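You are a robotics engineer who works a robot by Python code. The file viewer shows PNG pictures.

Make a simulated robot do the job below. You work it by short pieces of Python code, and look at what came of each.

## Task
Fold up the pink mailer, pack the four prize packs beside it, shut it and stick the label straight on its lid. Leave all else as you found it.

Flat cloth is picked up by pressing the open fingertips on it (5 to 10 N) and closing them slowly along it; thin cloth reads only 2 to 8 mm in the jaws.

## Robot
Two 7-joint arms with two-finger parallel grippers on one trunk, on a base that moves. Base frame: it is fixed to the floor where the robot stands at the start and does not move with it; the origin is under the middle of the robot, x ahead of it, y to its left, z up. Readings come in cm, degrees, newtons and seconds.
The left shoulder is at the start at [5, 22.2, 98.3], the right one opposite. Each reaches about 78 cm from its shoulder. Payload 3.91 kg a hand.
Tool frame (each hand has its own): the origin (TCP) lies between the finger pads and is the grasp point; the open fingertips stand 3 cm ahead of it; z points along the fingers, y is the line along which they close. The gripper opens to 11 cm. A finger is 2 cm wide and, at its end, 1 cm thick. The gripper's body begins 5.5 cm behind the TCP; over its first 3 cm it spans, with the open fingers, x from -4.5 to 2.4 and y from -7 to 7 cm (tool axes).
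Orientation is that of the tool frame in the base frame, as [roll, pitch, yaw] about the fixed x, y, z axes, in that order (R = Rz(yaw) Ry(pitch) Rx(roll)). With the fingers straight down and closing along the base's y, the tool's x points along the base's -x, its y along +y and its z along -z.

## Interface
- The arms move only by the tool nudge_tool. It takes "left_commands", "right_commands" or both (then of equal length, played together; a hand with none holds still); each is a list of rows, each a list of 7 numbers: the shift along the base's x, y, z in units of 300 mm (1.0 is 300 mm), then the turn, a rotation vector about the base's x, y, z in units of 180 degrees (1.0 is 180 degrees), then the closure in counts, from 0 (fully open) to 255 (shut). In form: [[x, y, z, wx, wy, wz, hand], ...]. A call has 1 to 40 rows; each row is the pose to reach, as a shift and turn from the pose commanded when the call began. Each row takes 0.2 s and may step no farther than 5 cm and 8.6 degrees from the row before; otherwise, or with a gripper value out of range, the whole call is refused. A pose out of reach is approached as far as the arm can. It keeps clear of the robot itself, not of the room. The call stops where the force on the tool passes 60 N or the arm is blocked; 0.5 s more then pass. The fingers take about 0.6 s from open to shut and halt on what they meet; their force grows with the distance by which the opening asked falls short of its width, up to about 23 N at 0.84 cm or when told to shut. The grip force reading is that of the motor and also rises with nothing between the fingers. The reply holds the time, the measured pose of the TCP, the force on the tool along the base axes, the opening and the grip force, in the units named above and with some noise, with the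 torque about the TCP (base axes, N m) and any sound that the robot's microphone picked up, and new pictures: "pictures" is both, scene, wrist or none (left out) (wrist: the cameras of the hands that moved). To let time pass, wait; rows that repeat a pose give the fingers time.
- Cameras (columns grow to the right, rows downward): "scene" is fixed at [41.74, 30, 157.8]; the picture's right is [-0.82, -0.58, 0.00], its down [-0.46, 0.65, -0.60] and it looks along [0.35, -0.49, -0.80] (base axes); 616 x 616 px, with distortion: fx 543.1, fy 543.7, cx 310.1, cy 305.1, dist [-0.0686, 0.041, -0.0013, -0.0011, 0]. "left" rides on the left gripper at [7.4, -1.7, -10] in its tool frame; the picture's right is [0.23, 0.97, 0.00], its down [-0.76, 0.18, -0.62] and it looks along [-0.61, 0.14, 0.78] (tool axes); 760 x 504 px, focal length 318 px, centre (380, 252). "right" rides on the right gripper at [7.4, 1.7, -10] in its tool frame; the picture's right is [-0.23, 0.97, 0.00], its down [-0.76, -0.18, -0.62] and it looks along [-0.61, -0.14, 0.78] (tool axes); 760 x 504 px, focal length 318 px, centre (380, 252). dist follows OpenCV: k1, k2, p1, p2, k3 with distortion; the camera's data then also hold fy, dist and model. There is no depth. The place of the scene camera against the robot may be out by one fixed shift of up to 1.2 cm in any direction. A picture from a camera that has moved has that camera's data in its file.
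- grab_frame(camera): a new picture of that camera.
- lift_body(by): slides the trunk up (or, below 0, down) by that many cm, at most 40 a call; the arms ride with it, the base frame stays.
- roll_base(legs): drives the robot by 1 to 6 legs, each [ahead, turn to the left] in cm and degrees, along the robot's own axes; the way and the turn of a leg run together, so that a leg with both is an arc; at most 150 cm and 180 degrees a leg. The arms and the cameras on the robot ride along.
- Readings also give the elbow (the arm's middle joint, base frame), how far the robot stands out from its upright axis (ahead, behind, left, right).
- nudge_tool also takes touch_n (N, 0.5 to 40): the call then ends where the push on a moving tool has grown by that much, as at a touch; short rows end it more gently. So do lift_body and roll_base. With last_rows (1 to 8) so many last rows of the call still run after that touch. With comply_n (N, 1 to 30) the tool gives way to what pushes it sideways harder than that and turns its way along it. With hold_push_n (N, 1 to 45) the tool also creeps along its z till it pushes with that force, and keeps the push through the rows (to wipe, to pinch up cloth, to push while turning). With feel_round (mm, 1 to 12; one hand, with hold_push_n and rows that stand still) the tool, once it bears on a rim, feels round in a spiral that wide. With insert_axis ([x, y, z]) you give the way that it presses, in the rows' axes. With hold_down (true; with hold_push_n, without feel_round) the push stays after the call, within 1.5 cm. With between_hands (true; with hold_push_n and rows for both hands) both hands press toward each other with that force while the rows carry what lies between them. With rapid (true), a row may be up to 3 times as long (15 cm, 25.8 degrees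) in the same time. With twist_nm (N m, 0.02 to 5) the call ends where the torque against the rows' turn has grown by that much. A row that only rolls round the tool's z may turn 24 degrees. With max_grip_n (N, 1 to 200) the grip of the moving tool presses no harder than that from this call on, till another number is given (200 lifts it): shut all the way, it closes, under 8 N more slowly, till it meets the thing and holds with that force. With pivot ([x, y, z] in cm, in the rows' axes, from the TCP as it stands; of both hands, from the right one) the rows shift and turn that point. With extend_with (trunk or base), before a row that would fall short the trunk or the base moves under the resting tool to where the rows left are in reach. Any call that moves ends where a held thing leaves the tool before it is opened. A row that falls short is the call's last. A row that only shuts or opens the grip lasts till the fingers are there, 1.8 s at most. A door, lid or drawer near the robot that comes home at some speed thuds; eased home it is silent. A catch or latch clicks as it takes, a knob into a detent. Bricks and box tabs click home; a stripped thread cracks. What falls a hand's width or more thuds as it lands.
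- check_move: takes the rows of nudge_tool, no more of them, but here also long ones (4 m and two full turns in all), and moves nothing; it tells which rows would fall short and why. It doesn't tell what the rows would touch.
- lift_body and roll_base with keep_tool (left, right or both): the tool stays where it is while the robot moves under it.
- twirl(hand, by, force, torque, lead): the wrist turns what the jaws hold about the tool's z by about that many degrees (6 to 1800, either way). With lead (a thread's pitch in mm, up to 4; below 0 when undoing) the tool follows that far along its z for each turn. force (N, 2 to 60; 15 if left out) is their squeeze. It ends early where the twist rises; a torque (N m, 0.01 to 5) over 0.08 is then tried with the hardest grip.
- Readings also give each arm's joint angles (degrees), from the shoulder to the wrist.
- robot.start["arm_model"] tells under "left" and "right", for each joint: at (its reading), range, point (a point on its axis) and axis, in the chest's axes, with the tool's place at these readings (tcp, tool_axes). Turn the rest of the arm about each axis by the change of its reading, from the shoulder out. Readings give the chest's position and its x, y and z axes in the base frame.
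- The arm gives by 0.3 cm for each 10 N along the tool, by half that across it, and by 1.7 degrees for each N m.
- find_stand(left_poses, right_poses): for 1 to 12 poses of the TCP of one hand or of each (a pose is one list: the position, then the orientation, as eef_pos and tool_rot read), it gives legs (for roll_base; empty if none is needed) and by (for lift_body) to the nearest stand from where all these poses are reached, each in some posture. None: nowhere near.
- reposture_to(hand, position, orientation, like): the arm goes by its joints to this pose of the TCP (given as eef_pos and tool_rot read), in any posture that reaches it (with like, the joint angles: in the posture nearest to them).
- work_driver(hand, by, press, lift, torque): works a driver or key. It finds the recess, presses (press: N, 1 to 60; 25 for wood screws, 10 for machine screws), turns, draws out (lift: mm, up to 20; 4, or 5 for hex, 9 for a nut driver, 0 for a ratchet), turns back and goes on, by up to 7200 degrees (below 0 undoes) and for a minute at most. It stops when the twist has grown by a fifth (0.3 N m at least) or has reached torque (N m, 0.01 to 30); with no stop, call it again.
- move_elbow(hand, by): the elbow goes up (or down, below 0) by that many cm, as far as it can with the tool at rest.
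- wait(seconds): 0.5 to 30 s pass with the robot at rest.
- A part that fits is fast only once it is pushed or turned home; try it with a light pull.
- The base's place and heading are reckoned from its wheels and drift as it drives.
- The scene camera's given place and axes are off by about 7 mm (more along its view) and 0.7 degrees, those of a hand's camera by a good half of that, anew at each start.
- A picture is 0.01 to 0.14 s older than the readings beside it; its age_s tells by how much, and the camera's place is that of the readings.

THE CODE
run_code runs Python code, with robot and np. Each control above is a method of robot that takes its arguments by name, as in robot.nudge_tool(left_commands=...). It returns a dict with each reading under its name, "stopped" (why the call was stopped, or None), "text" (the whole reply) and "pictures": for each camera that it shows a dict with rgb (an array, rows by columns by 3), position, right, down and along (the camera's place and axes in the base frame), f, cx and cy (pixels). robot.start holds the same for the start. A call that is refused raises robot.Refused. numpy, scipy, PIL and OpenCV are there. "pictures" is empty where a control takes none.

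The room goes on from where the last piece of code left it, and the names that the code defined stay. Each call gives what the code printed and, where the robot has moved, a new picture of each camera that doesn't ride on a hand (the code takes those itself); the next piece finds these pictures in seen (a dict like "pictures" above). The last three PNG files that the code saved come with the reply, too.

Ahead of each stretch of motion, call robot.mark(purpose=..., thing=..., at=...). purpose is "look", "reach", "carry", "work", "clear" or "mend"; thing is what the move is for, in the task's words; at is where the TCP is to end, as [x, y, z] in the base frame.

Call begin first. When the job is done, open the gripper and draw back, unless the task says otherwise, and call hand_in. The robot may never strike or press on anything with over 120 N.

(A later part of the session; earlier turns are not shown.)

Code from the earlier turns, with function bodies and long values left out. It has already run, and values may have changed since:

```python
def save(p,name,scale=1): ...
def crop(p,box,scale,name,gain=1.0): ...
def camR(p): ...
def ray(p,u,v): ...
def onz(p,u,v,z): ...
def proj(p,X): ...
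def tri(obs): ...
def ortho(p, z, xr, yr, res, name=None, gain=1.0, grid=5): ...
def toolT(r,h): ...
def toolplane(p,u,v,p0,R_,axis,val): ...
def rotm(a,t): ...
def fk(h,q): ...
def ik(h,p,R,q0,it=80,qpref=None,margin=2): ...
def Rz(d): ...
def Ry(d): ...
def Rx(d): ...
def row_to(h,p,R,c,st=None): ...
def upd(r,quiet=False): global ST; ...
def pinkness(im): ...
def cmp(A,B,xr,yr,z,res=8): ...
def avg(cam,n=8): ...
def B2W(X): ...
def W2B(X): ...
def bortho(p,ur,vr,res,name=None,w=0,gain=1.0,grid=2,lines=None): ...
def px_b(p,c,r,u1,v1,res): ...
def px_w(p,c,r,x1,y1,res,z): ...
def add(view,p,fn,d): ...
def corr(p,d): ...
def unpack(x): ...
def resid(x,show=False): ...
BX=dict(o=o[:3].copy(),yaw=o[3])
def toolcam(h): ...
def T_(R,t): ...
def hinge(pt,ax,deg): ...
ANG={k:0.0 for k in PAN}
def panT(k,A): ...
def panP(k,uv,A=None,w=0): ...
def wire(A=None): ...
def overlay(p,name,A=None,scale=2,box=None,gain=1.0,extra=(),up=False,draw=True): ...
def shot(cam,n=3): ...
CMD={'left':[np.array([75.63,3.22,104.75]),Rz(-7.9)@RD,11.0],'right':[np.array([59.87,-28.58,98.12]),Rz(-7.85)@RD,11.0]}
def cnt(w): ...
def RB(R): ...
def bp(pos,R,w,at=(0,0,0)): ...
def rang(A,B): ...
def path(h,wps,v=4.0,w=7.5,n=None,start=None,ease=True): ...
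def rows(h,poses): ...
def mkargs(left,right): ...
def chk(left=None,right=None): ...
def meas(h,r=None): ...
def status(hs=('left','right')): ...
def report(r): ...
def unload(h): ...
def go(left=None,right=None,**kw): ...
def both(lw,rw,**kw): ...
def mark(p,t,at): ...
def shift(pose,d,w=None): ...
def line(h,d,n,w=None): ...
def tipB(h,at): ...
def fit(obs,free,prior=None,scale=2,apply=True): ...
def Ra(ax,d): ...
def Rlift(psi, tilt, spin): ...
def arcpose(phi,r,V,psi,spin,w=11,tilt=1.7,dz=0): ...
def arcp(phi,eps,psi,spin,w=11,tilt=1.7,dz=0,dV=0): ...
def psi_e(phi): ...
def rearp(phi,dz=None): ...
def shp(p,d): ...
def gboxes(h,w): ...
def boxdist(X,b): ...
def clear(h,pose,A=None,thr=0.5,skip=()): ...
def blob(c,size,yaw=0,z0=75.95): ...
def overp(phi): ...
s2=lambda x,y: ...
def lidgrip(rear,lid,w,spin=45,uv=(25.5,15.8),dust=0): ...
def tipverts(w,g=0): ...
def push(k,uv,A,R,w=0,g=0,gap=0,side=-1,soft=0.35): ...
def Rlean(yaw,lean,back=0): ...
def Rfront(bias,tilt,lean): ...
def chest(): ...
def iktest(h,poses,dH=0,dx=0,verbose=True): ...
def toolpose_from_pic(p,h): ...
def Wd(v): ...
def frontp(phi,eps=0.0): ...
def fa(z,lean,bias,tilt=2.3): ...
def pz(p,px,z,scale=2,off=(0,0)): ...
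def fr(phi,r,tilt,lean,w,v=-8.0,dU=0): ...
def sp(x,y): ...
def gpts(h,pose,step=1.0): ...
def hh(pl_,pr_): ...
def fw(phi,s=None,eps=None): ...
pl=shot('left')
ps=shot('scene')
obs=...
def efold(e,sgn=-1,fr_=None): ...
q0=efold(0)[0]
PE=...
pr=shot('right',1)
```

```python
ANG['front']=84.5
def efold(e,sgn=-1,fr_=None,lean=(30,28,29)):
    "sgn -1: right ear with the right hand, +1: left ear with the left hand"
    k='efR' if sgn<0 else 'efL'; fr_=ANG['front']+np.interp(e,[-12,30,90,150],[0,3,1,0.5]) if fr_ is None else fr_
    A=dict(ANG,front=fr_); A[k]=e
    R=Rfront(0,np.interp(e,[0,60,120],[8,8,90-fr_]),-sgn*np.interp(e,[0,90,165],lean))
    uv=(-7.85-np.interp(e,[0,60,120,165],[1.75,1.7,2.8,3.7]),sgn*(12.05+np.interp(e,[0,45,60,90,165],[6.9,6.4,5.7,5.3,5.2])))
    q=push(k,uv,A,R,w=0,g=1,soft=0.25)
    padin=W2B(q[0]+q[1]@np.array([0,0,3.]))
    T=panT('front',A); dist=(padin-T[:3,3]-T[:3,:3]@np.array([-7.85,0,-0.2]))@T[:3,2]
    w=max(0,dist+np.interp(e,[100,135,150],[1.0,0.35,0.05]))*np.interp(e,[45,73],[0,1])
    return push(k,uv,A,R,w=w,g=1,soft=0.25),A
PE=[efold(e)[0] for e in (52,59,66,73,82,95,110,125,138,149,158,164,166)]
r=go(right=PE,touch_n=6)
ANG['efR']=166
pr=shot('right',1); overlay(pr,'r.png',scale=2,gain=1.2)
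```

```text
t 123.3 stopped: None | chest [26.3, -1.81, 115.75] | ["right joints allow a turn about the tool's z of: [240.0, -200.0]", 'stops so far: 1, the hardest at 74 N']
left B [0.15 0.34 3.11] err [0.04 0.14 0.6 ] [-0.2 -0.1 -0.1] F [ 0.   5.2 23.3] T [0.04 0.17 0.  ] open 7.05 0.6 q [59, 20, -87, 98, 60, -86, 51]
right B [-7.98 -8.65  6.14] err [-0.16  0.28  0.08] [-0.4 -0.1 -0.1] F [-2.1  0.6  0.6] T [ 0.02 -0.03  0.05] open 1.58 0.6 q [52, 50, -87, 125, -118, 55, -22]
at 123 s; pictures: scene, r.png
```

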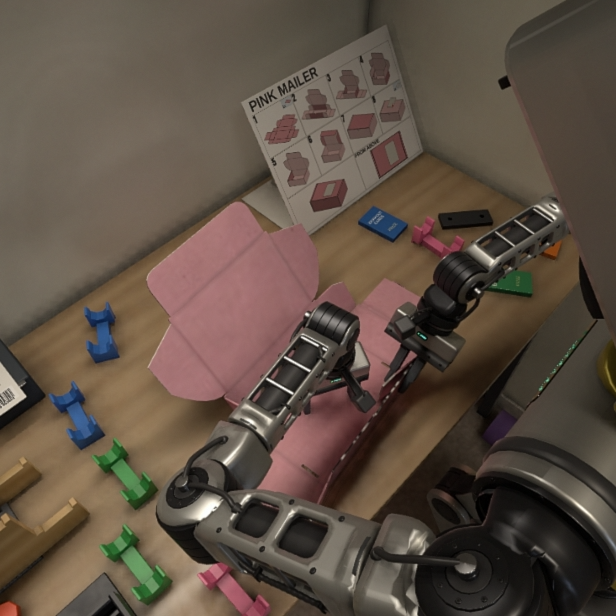

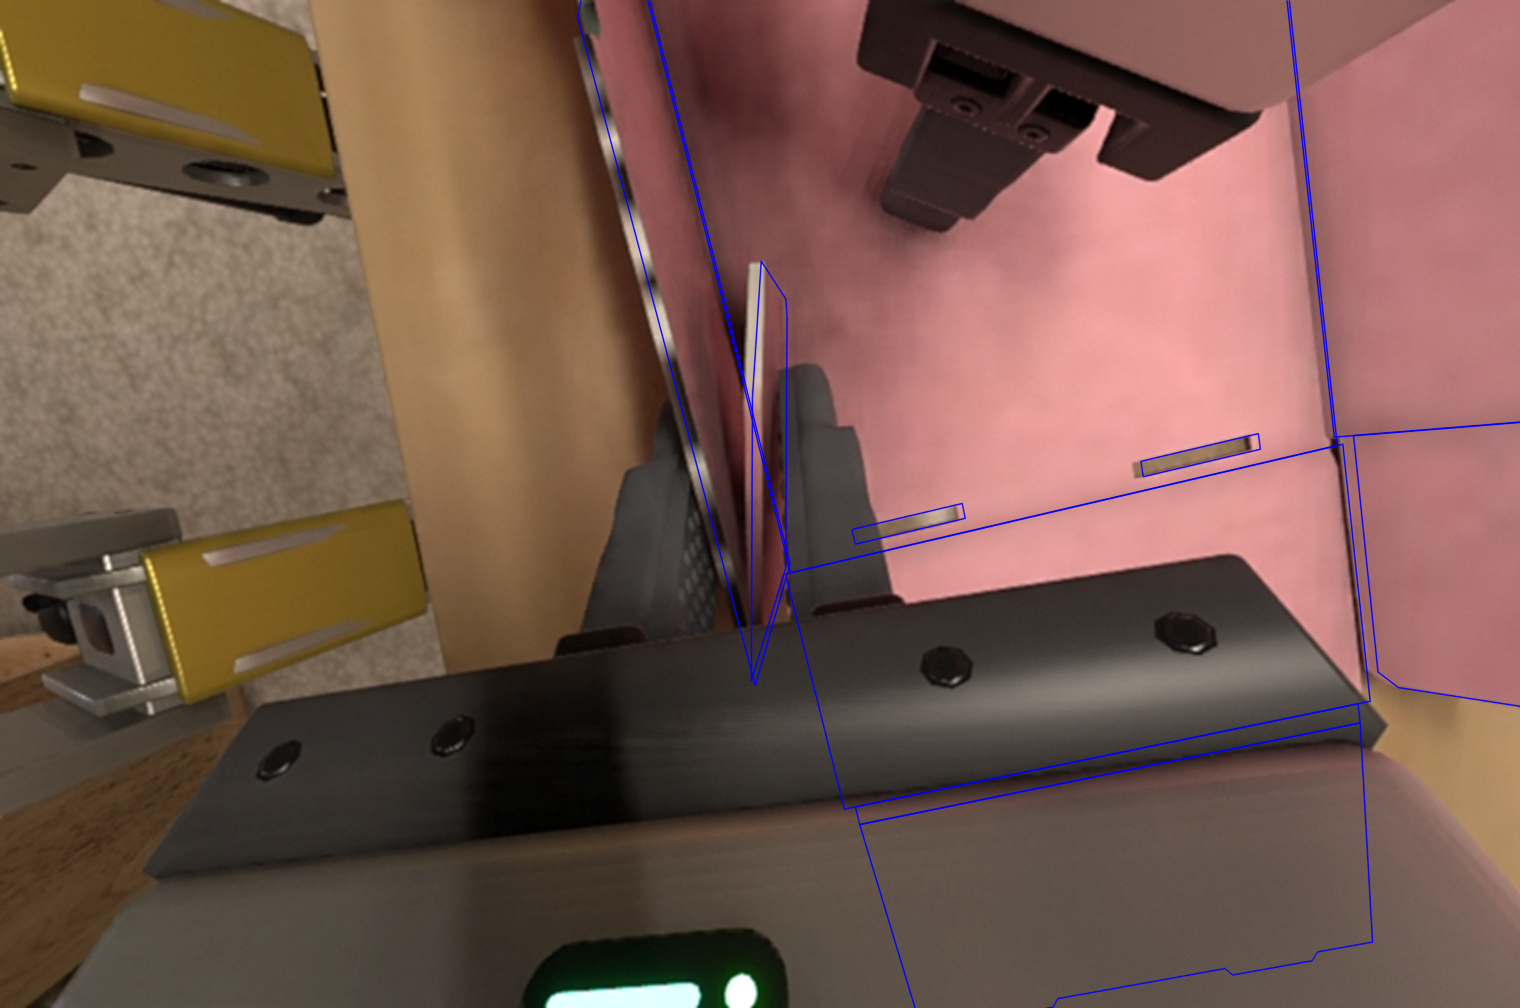

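```python
pl=shot('left'); ps=shot('scene')
ANG['efR']=168
obs=[(pr,'base',(5.6,-11.45),(1251,435)),(pr,'base',(2.7,-11.45),(1133,463)),(pr,'base',(-2.7,-11.45),(958,505)),(pl,'base',(2.7,11.45),(1313,311)),(pl,'base',(5.6,11.9),(1313,428)),(pl,'base',(-5.6,-11.45),(153,339)),(pl,'base',(-2.7,-11.45),(278,456))]
fit(obs,['u','v','yaw'])
THF=86.5
def rotrear(pose_b,dth):
    "box-frame (p,R) turned about the rear crease; dth>0 leans it back"
    p,R=pose_b; c=np.array([7.85,0,-0.1]); M=Ry(dth); return c+M@(p-c),M@R
def earpinch(th,w,da=0,db=0,V=12.17,fl=10,sgn=1):
    R=Ry(-fl)@Rlean(90,0); tip=np.array([2.15-db,sgn*V,0.35+da]); p,R=rotrear((tip,R),THF-th)
    return bp(p,R,w,at=(0,0,3))
th0=ANG['rear']
wp=[bp([-0.6,3.5,2.6],Ry(3)@Rlean(66,0),6.0,at=(0,0,3)),earpinch(th0+9,4.0,da=0.8,db=4.0,V=10.6),earpinch(th0+2,3.5,da=0.5,db=2.2),earpinch(th0,3.0)]
P=path('left',wp,v=3.2)
for q in P: print(W2B(q[0]).round(1),hh(q,CMD['right']),clear('left',q,thr=0.5))
arc=[earpinch(t,0.3) for t in np.linspace(th0,THF,7)]
for t,q in zip(np.linspace(th0,THF,7),arc): print(round(t),W2B(q[0]).round(1),hh(q,CMD['right']),clear('left',q,dict(ANG,rear=t),thr=0.7,skip=('erL',)))
chk(left=P+arc); o=iktest('left',[P[-1],arc[-1]])
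overlay(pl,'l.png',scale=2,gain=1.2); overlay(ps,'s.png',scale=3,box=(120,130,540,560),gain=1.1)
```

```text
fit {'u': -0.04, 'v': -0.06, 'yaw': -0.13} res [-1.3, 1.4, 5.3, -0.3, -1.7, 0.7, -0.0, 3.7, 1.7, -2.7, 3.1, 3.5, -3.9, -2.4]
[-0.1  1.2  3.5] (2.5, 'cam') 
[-0.4  2.9  5.2] (3.2, 'cam') 
[-0.4  4.8  6.3] (4.9, 'cam') 
[-0.3  6.6  7.2] (6.6, 'cam') 
[-0.1  8.3  7.8] (8.0, 'cam') 
[0.3 9.9 8.1] (9.6, 'cam') 
[ 1.7 11.7  8. ] (12.0, 'cam') 
[ 3.8 12.2  7.3] (13.2, 'cam') 
[ 4.7 12.2  6.3] (13.5, 'cam') 
51 [ 4.7 12.2  6.3] (13.5, 'cam') 
57 [ 4.1 12.2  5.9] (13.1, 'cam') 
63 [ 3.5 12.2  5.5] (12.9, 'cam') 
69 [ 2.9 12.2  5. ] (12.3, 'cam') 
75 [ 2.5 12.2  4.5] (11.7, 'cam') 
81 [ 2.  12.2  3.9] (11.4, 'cam') 
86 [ 1.6 12.2  3.3] (11.5, 'cam') f+/base:0.3 f-/base:0.3 f+/outL:0.3 f-/outL:0.4 f+/table:0.3 f-/table:0.3
check: every row is in reach
([60, 32, -76, 83, 86, -99, 56], np.float64(0.0), np.float64(0.0), [-5, 35, 27])
([54, 43, -84, 115, 48, -82, 81], np.float64(0.0), np.float64(0.0), [-8, 40, 26])
at 123 s; pictures: scene, l.png, s.png
```

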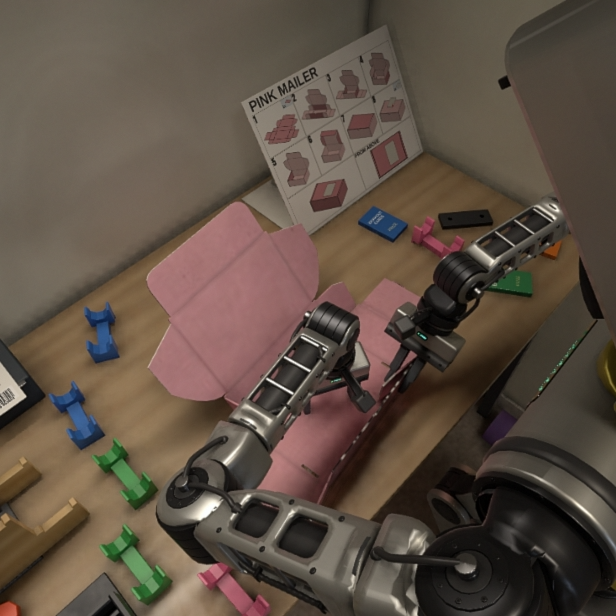

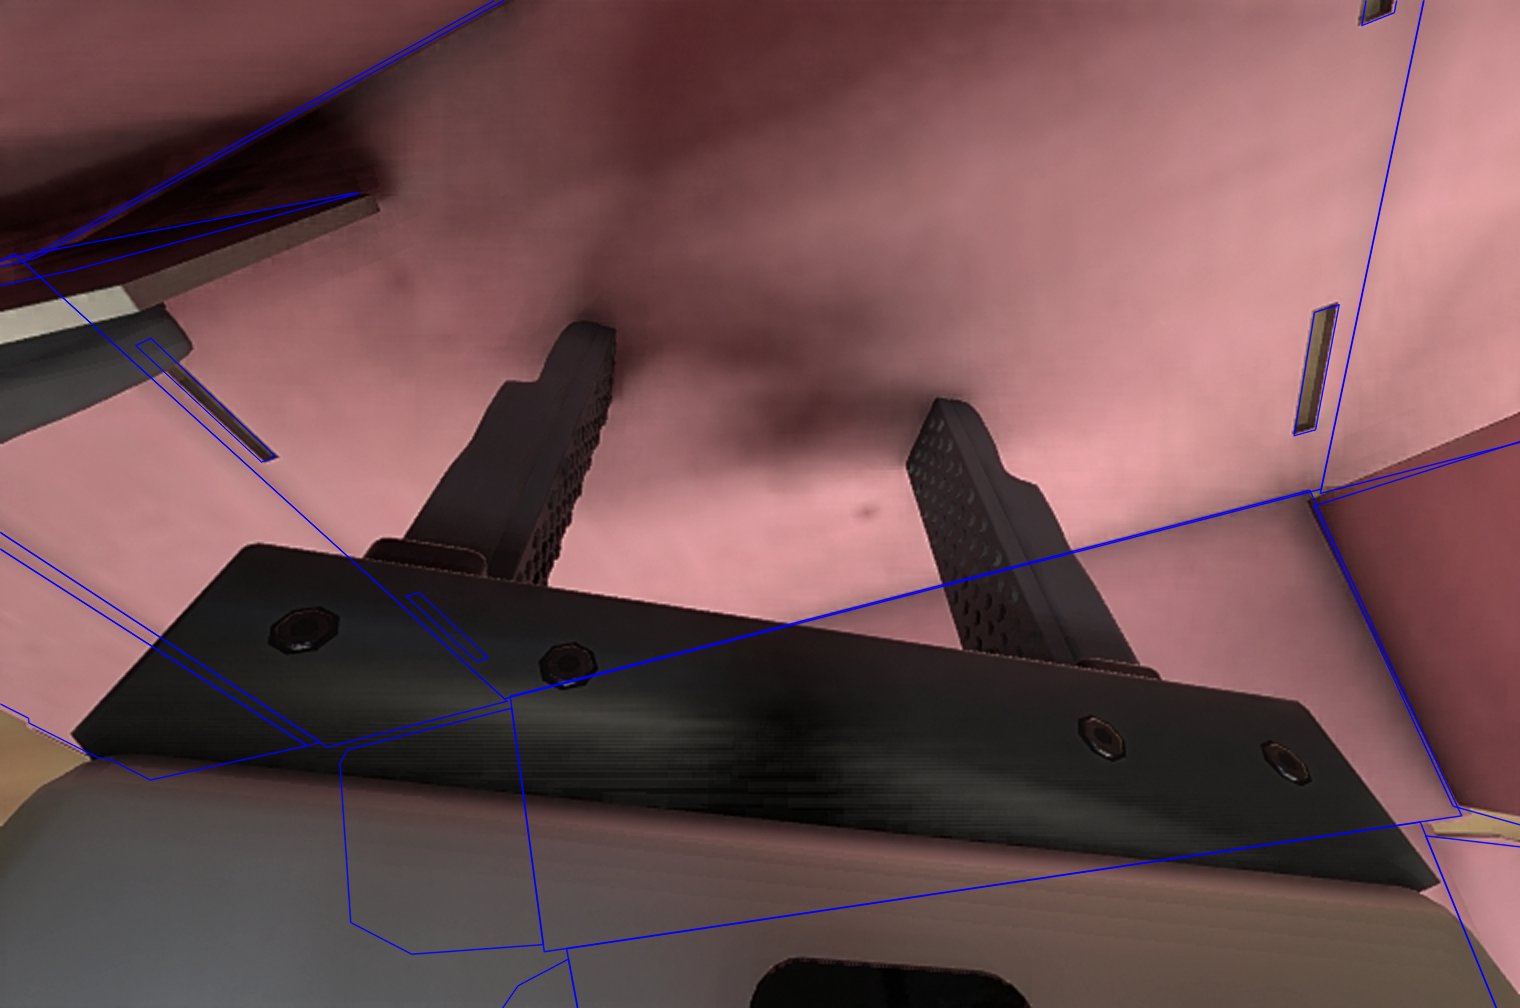

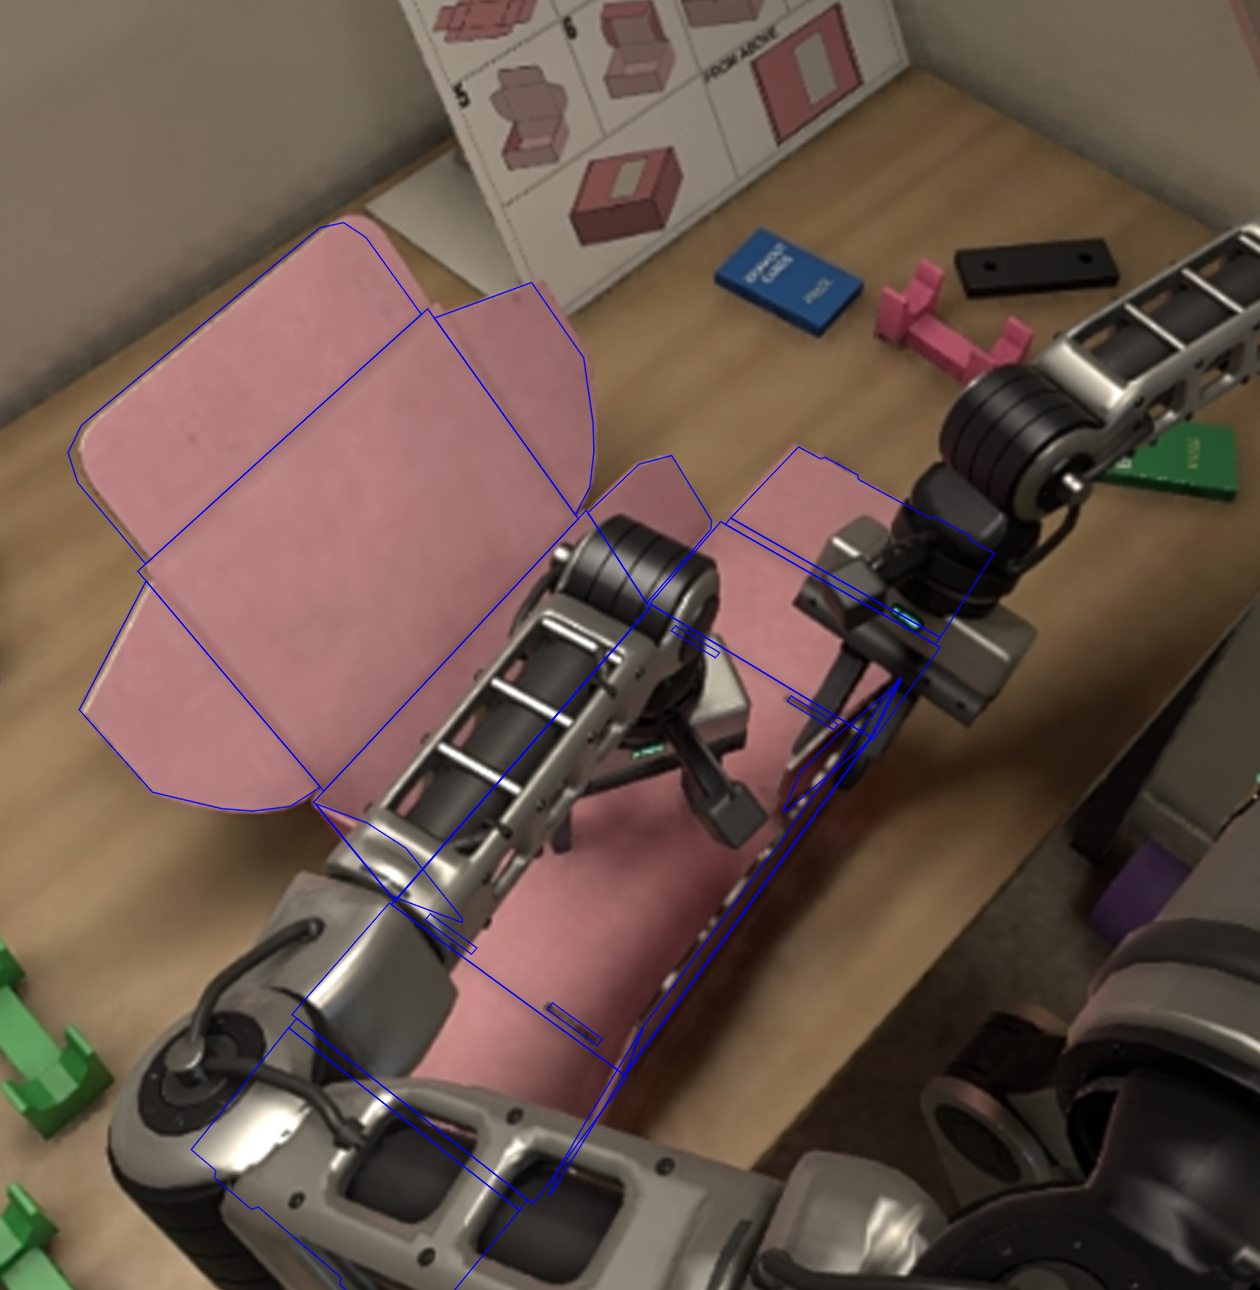

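```python
ANG['rear']=th0=52.5
c=tuple(CMD['left']); up=shift(c,[0,0,1.3])
wp=[bp([-0.6,3.5,2.8],Ry(3)@Rlean(66,0),6.0,at=(0,0,3)),earpinch(th0+9,4.0,da=0.8,db=4.0,V=10.6),earpinch(th0+2,3.5,da=0.5,db=2.2),earpinch(th0,3.0)]
P=[up]+path('left',wp,v=3.2,start=up)
mark('reach','rear left ear of the mailer',P[-1][0])
r=go(left=P)
pl=shot('left'); overlay(pl,'l.png',scale=2,gain=1.3)
pr=shot('right'); overlay(pr,'r.png',scale=2,gain=1.2)
ps=shot('scene'); overlay(ps,'s.png',scale=3,box=(120,130,540,560),gain=1.1)
```

```text
t 125.9 stopped: None | chest [26.59, -1.89, 115.78] | ["left joints allow a turn about the tool's z of: [220.0, -110.0]", 'stops so far: 1, the hardest at 74 N']
left B [ 4.65 12.32  5.78] err [ 0.03  0.07 -0.2 ] [0.1 0.2 0.1] F [-0.6 -0.8  1.1] T [0.01 0.02 0.  ] open 3.01 0.0 q [59, 33, -75, 84, 85, -98, 57]
right B [-7.62 -8.8   6.06] err [0.13 0.09 0.  ] [-0.2  0.  -0.2] F [ 0.8 -0.8  0.5] T [-0.02 -0.03  0.02] open 1.55 0.3 q [52, 50, -87, 125, -118, 55, -22]
at 126 s; pictures: scene, l.png, r.png, s.png
```

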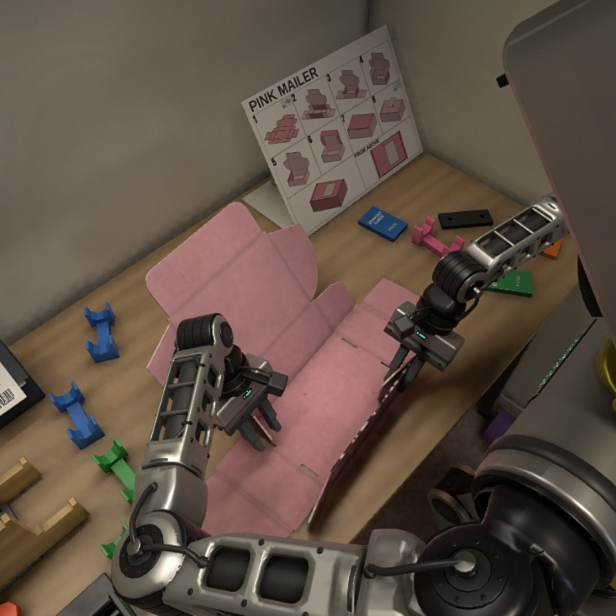

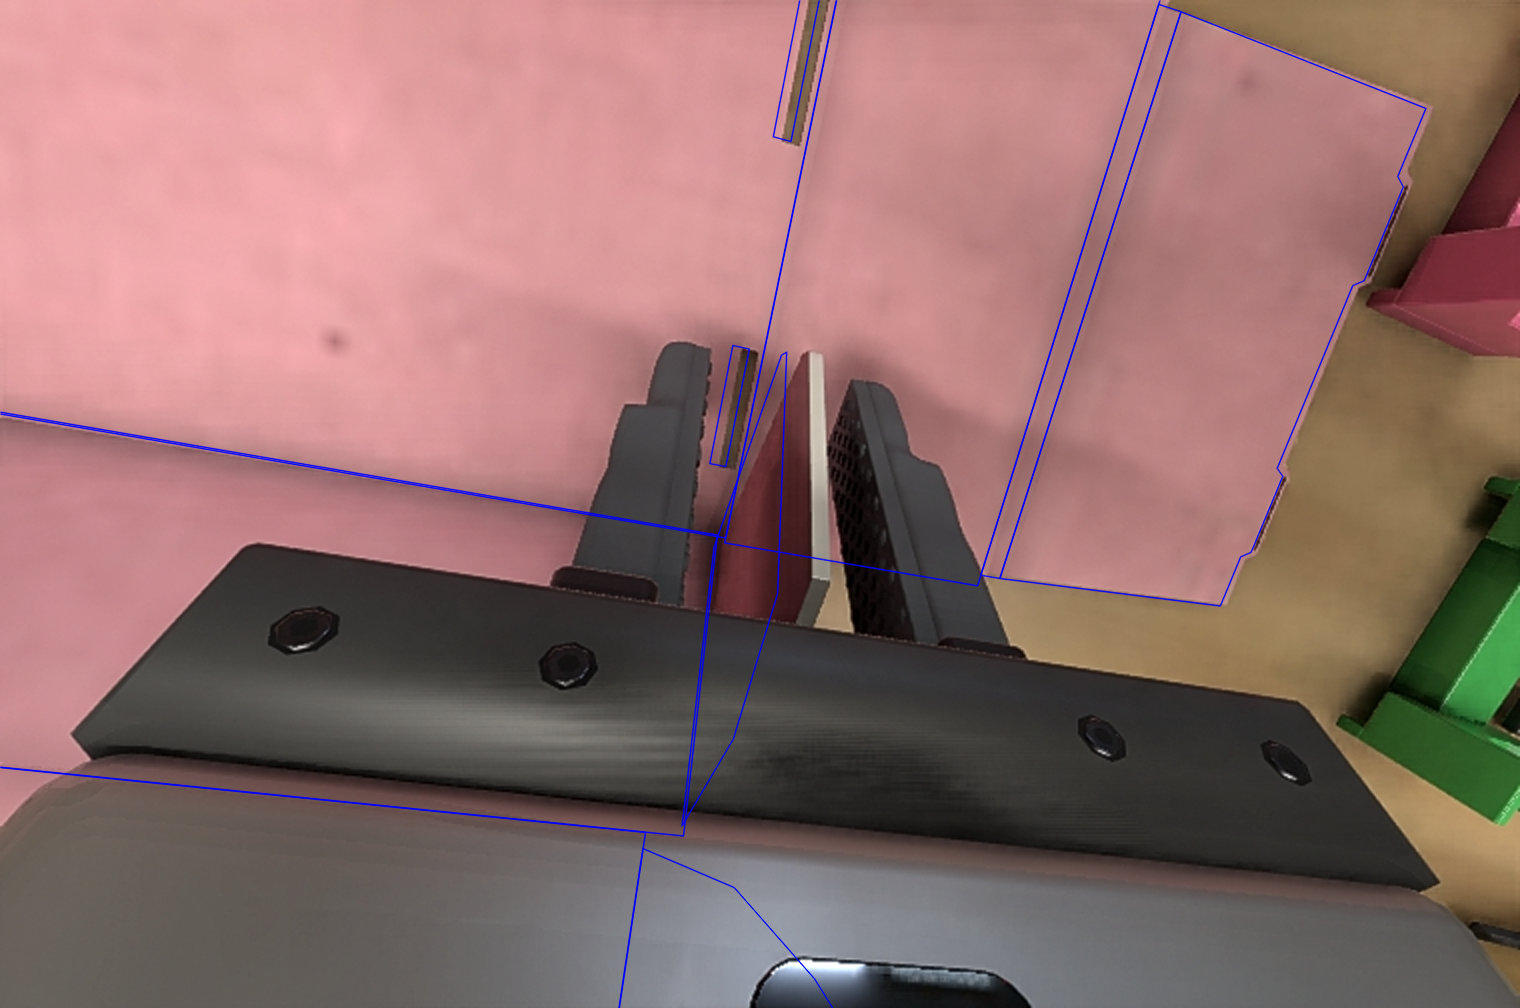

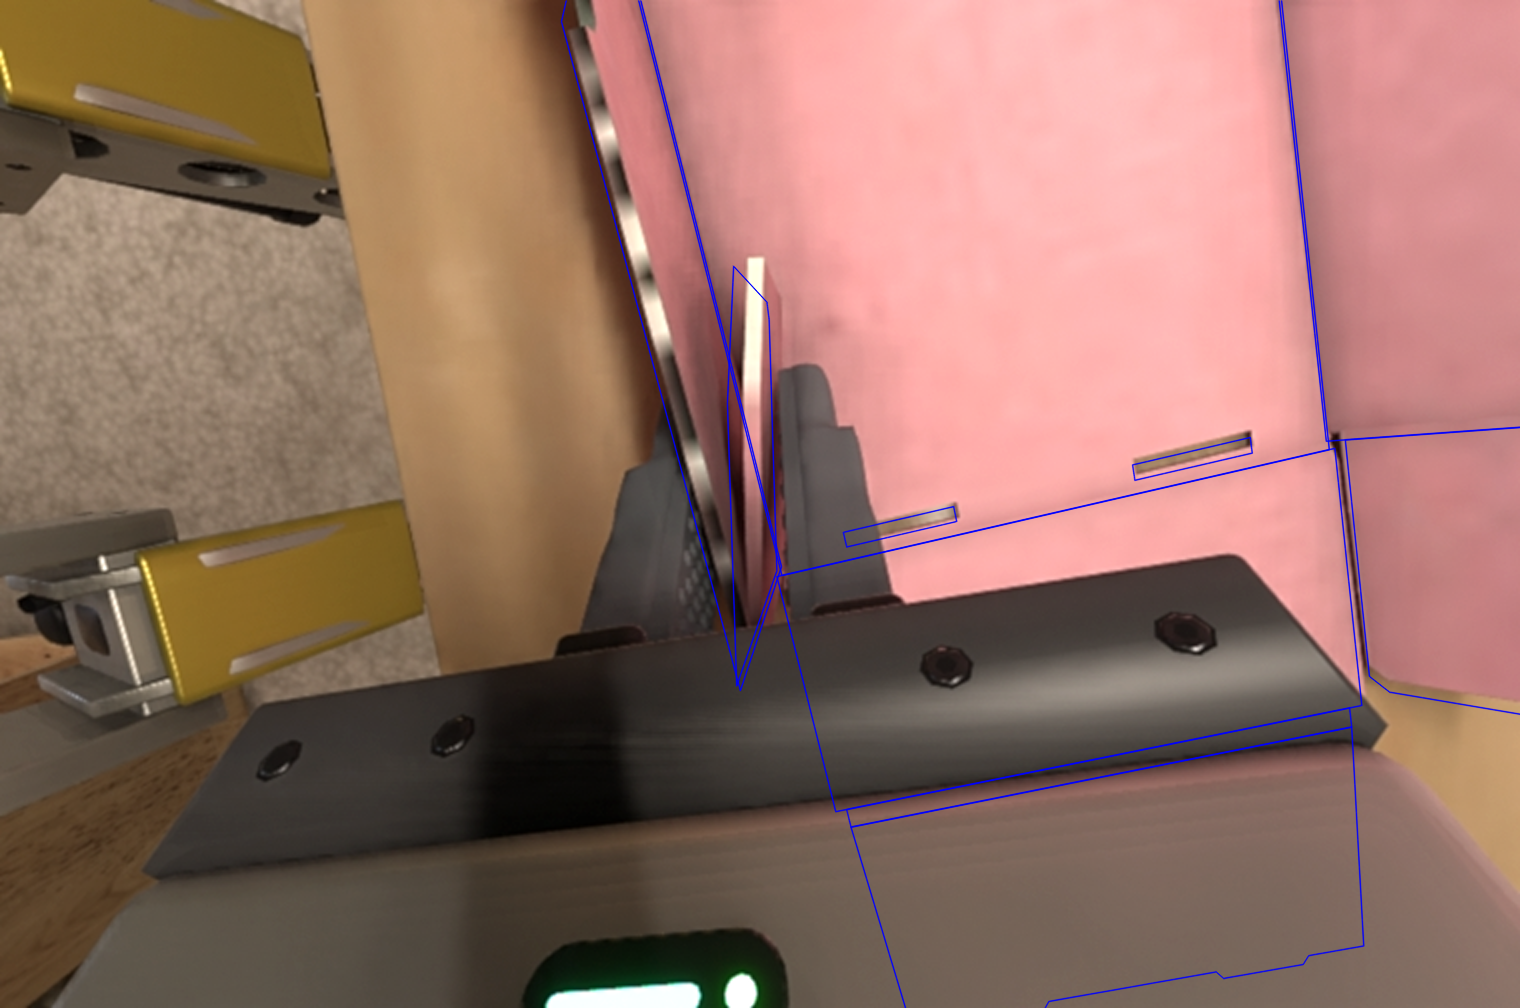

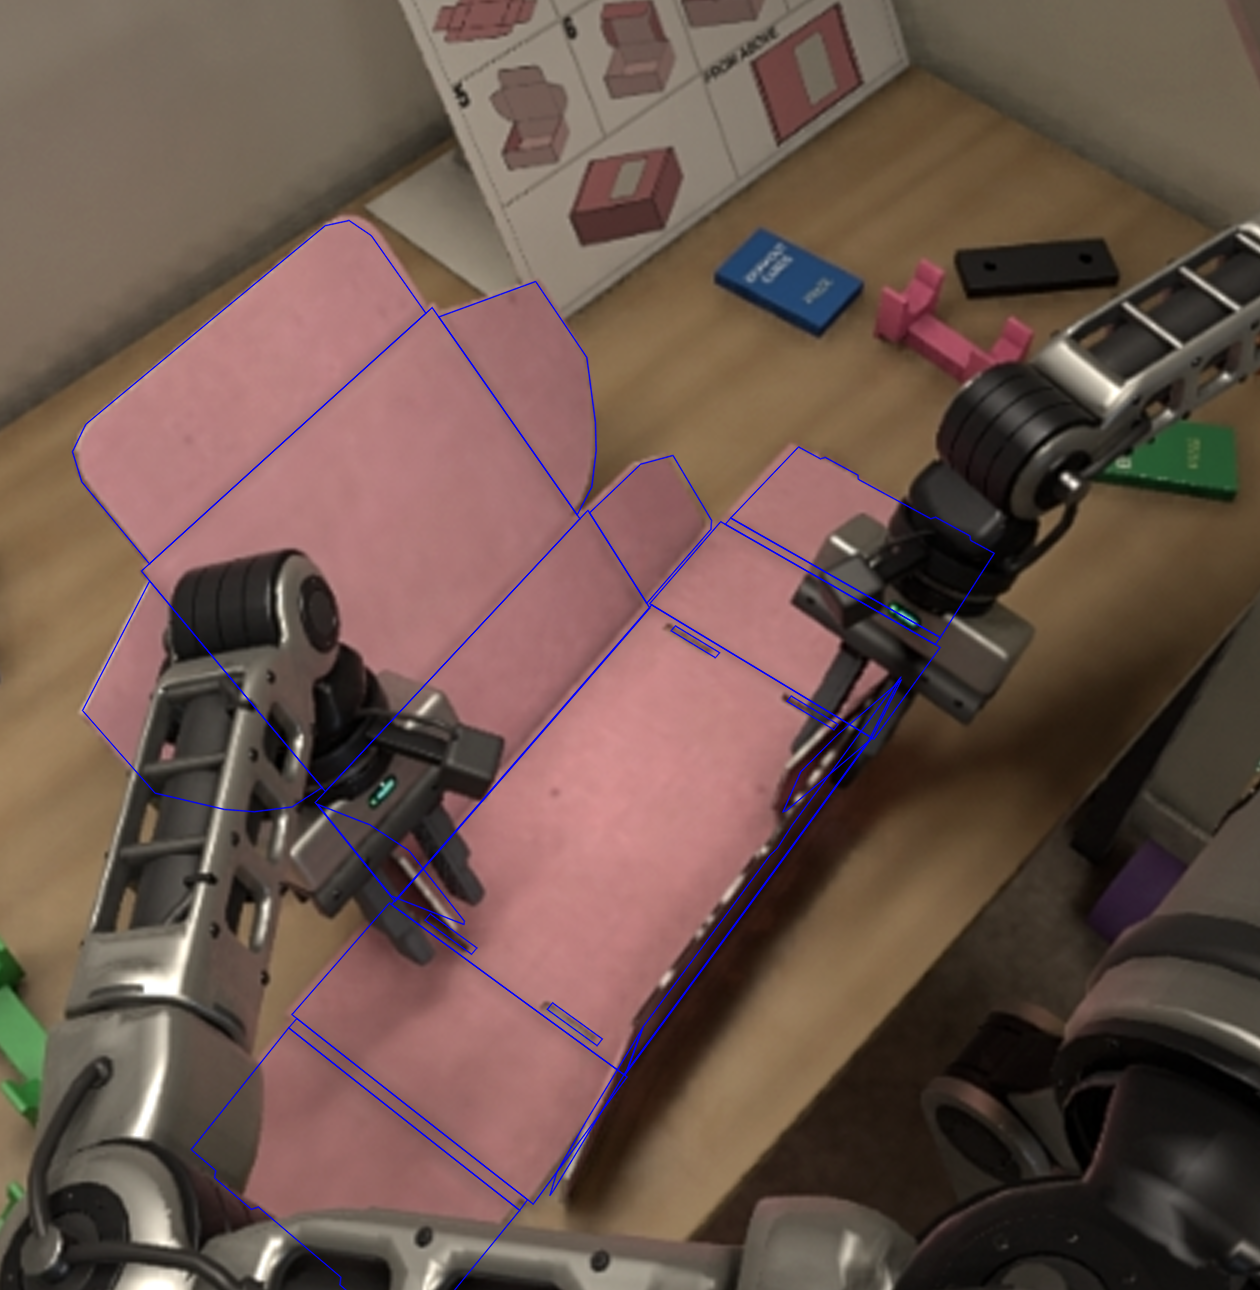

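```python
ANG['erL']=85
obs=[(pl,'base',(-2.7,11.45),(783,141)),(pl,'base',(2.7,11.45),(741,348)),(pl,'base',(2.7,11.9),(758,351)),(pl,'base',(5.6,11.9),(735,468)),(pl,'inL',(7.3,28.41),(1226,604)),(pl,'inL',(-7.3,28.41),(1432,108)),
     (pl,'erL',(8.65,19.5),(808,353)),(pl,'erL',(13.9,19.5),(811,577)),(pr,'base',(5.6,-11.45),(1251,431)),(pr,'base',(2.7,-11.45),(1133,459)),(pr,'base',(-2.7,-11.45),(957,503))]
fit(obs,['u','v','yaw','erL','rear'])
th0=ANG['rear']; status(('left',))
g0=earpinch(th0,0.0,V=12.12)
arc=[earpinch(t,0.0,V=12.12) for t in th0+(THF-th0)*np.array([0.06,0.2,0.38,0.58,0.77,0.92,1.0])]
mark('work','rear wall of the mailer (bring it upright by its ear)',arc[-1][0])
r=go(left=[earpinch(th0,1.2,V=12.12),g0,g0]+arc,max_grip_n=200)
ANG.update(rear=THF,erL=90)
pl=shot('left'); overlay(pl,'l.png',scale=2,gain=1.3)
pr=shot('right'); overlay(pr,'r.png',scale=2,gain=1.2)
ps=shot('scene'); overlay(ps,'s.png',scale=3,box=(120,130,540,560),gain=1.1)
```

```text
fit {'u': 0.11, 'v': 0.2, 'yaw': 0.31, 'erL': 86.91, 'rear': 54.46} res [-1.0, -3.6, -1.1, 3.1, -1.4, 3.3, -0.2, -2.8, 0.4, 0.7, -0.5, -0.1, -0.1, -1.7, 0.2, 0.5, -1.6, -0.9, 4.8, -2.3, -2.1, -1.6]
left B [ 4.61 12.1   5.78] err [ 0.03  0.07 -0.2 ] [0.1 0.2 0.1] F [-0.6 -0.8  1.1] T [0.01 0.02 0.  ] open 3.01 0.0 q [59, 33, -75, 84, 85, -98, 57]
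t 128.5 stopped: None | chest [26.59, -1.9, 115.79] | ["left joints allow a turn about the tool's z of: [280.0, -150.0]", 'stops so far: 1, the hardest at 74 N']
left B [ 1.6  12.12  3.41] err [-0.03  0.    0.11] [0.  0.8 0.1] F [2.8 0.1 4.4] T [0.03 0.49 0.17] open 0.27 22.8 q [52, 43, -82, 115, 48, -83, 80]
right B [-7.8  -8.98  6.04] err [ 0.11  0.07 -0.02] [-0.2  0.  -0.2] F [ 0.1 -1.1 -0.8] T [-0.01  0.03  0.06] open 1.58 0.7 q [52, 50, -87, 125, -118, 55, -22]
at 128 s; pictures: scene, l.png, r.png, s.png
```

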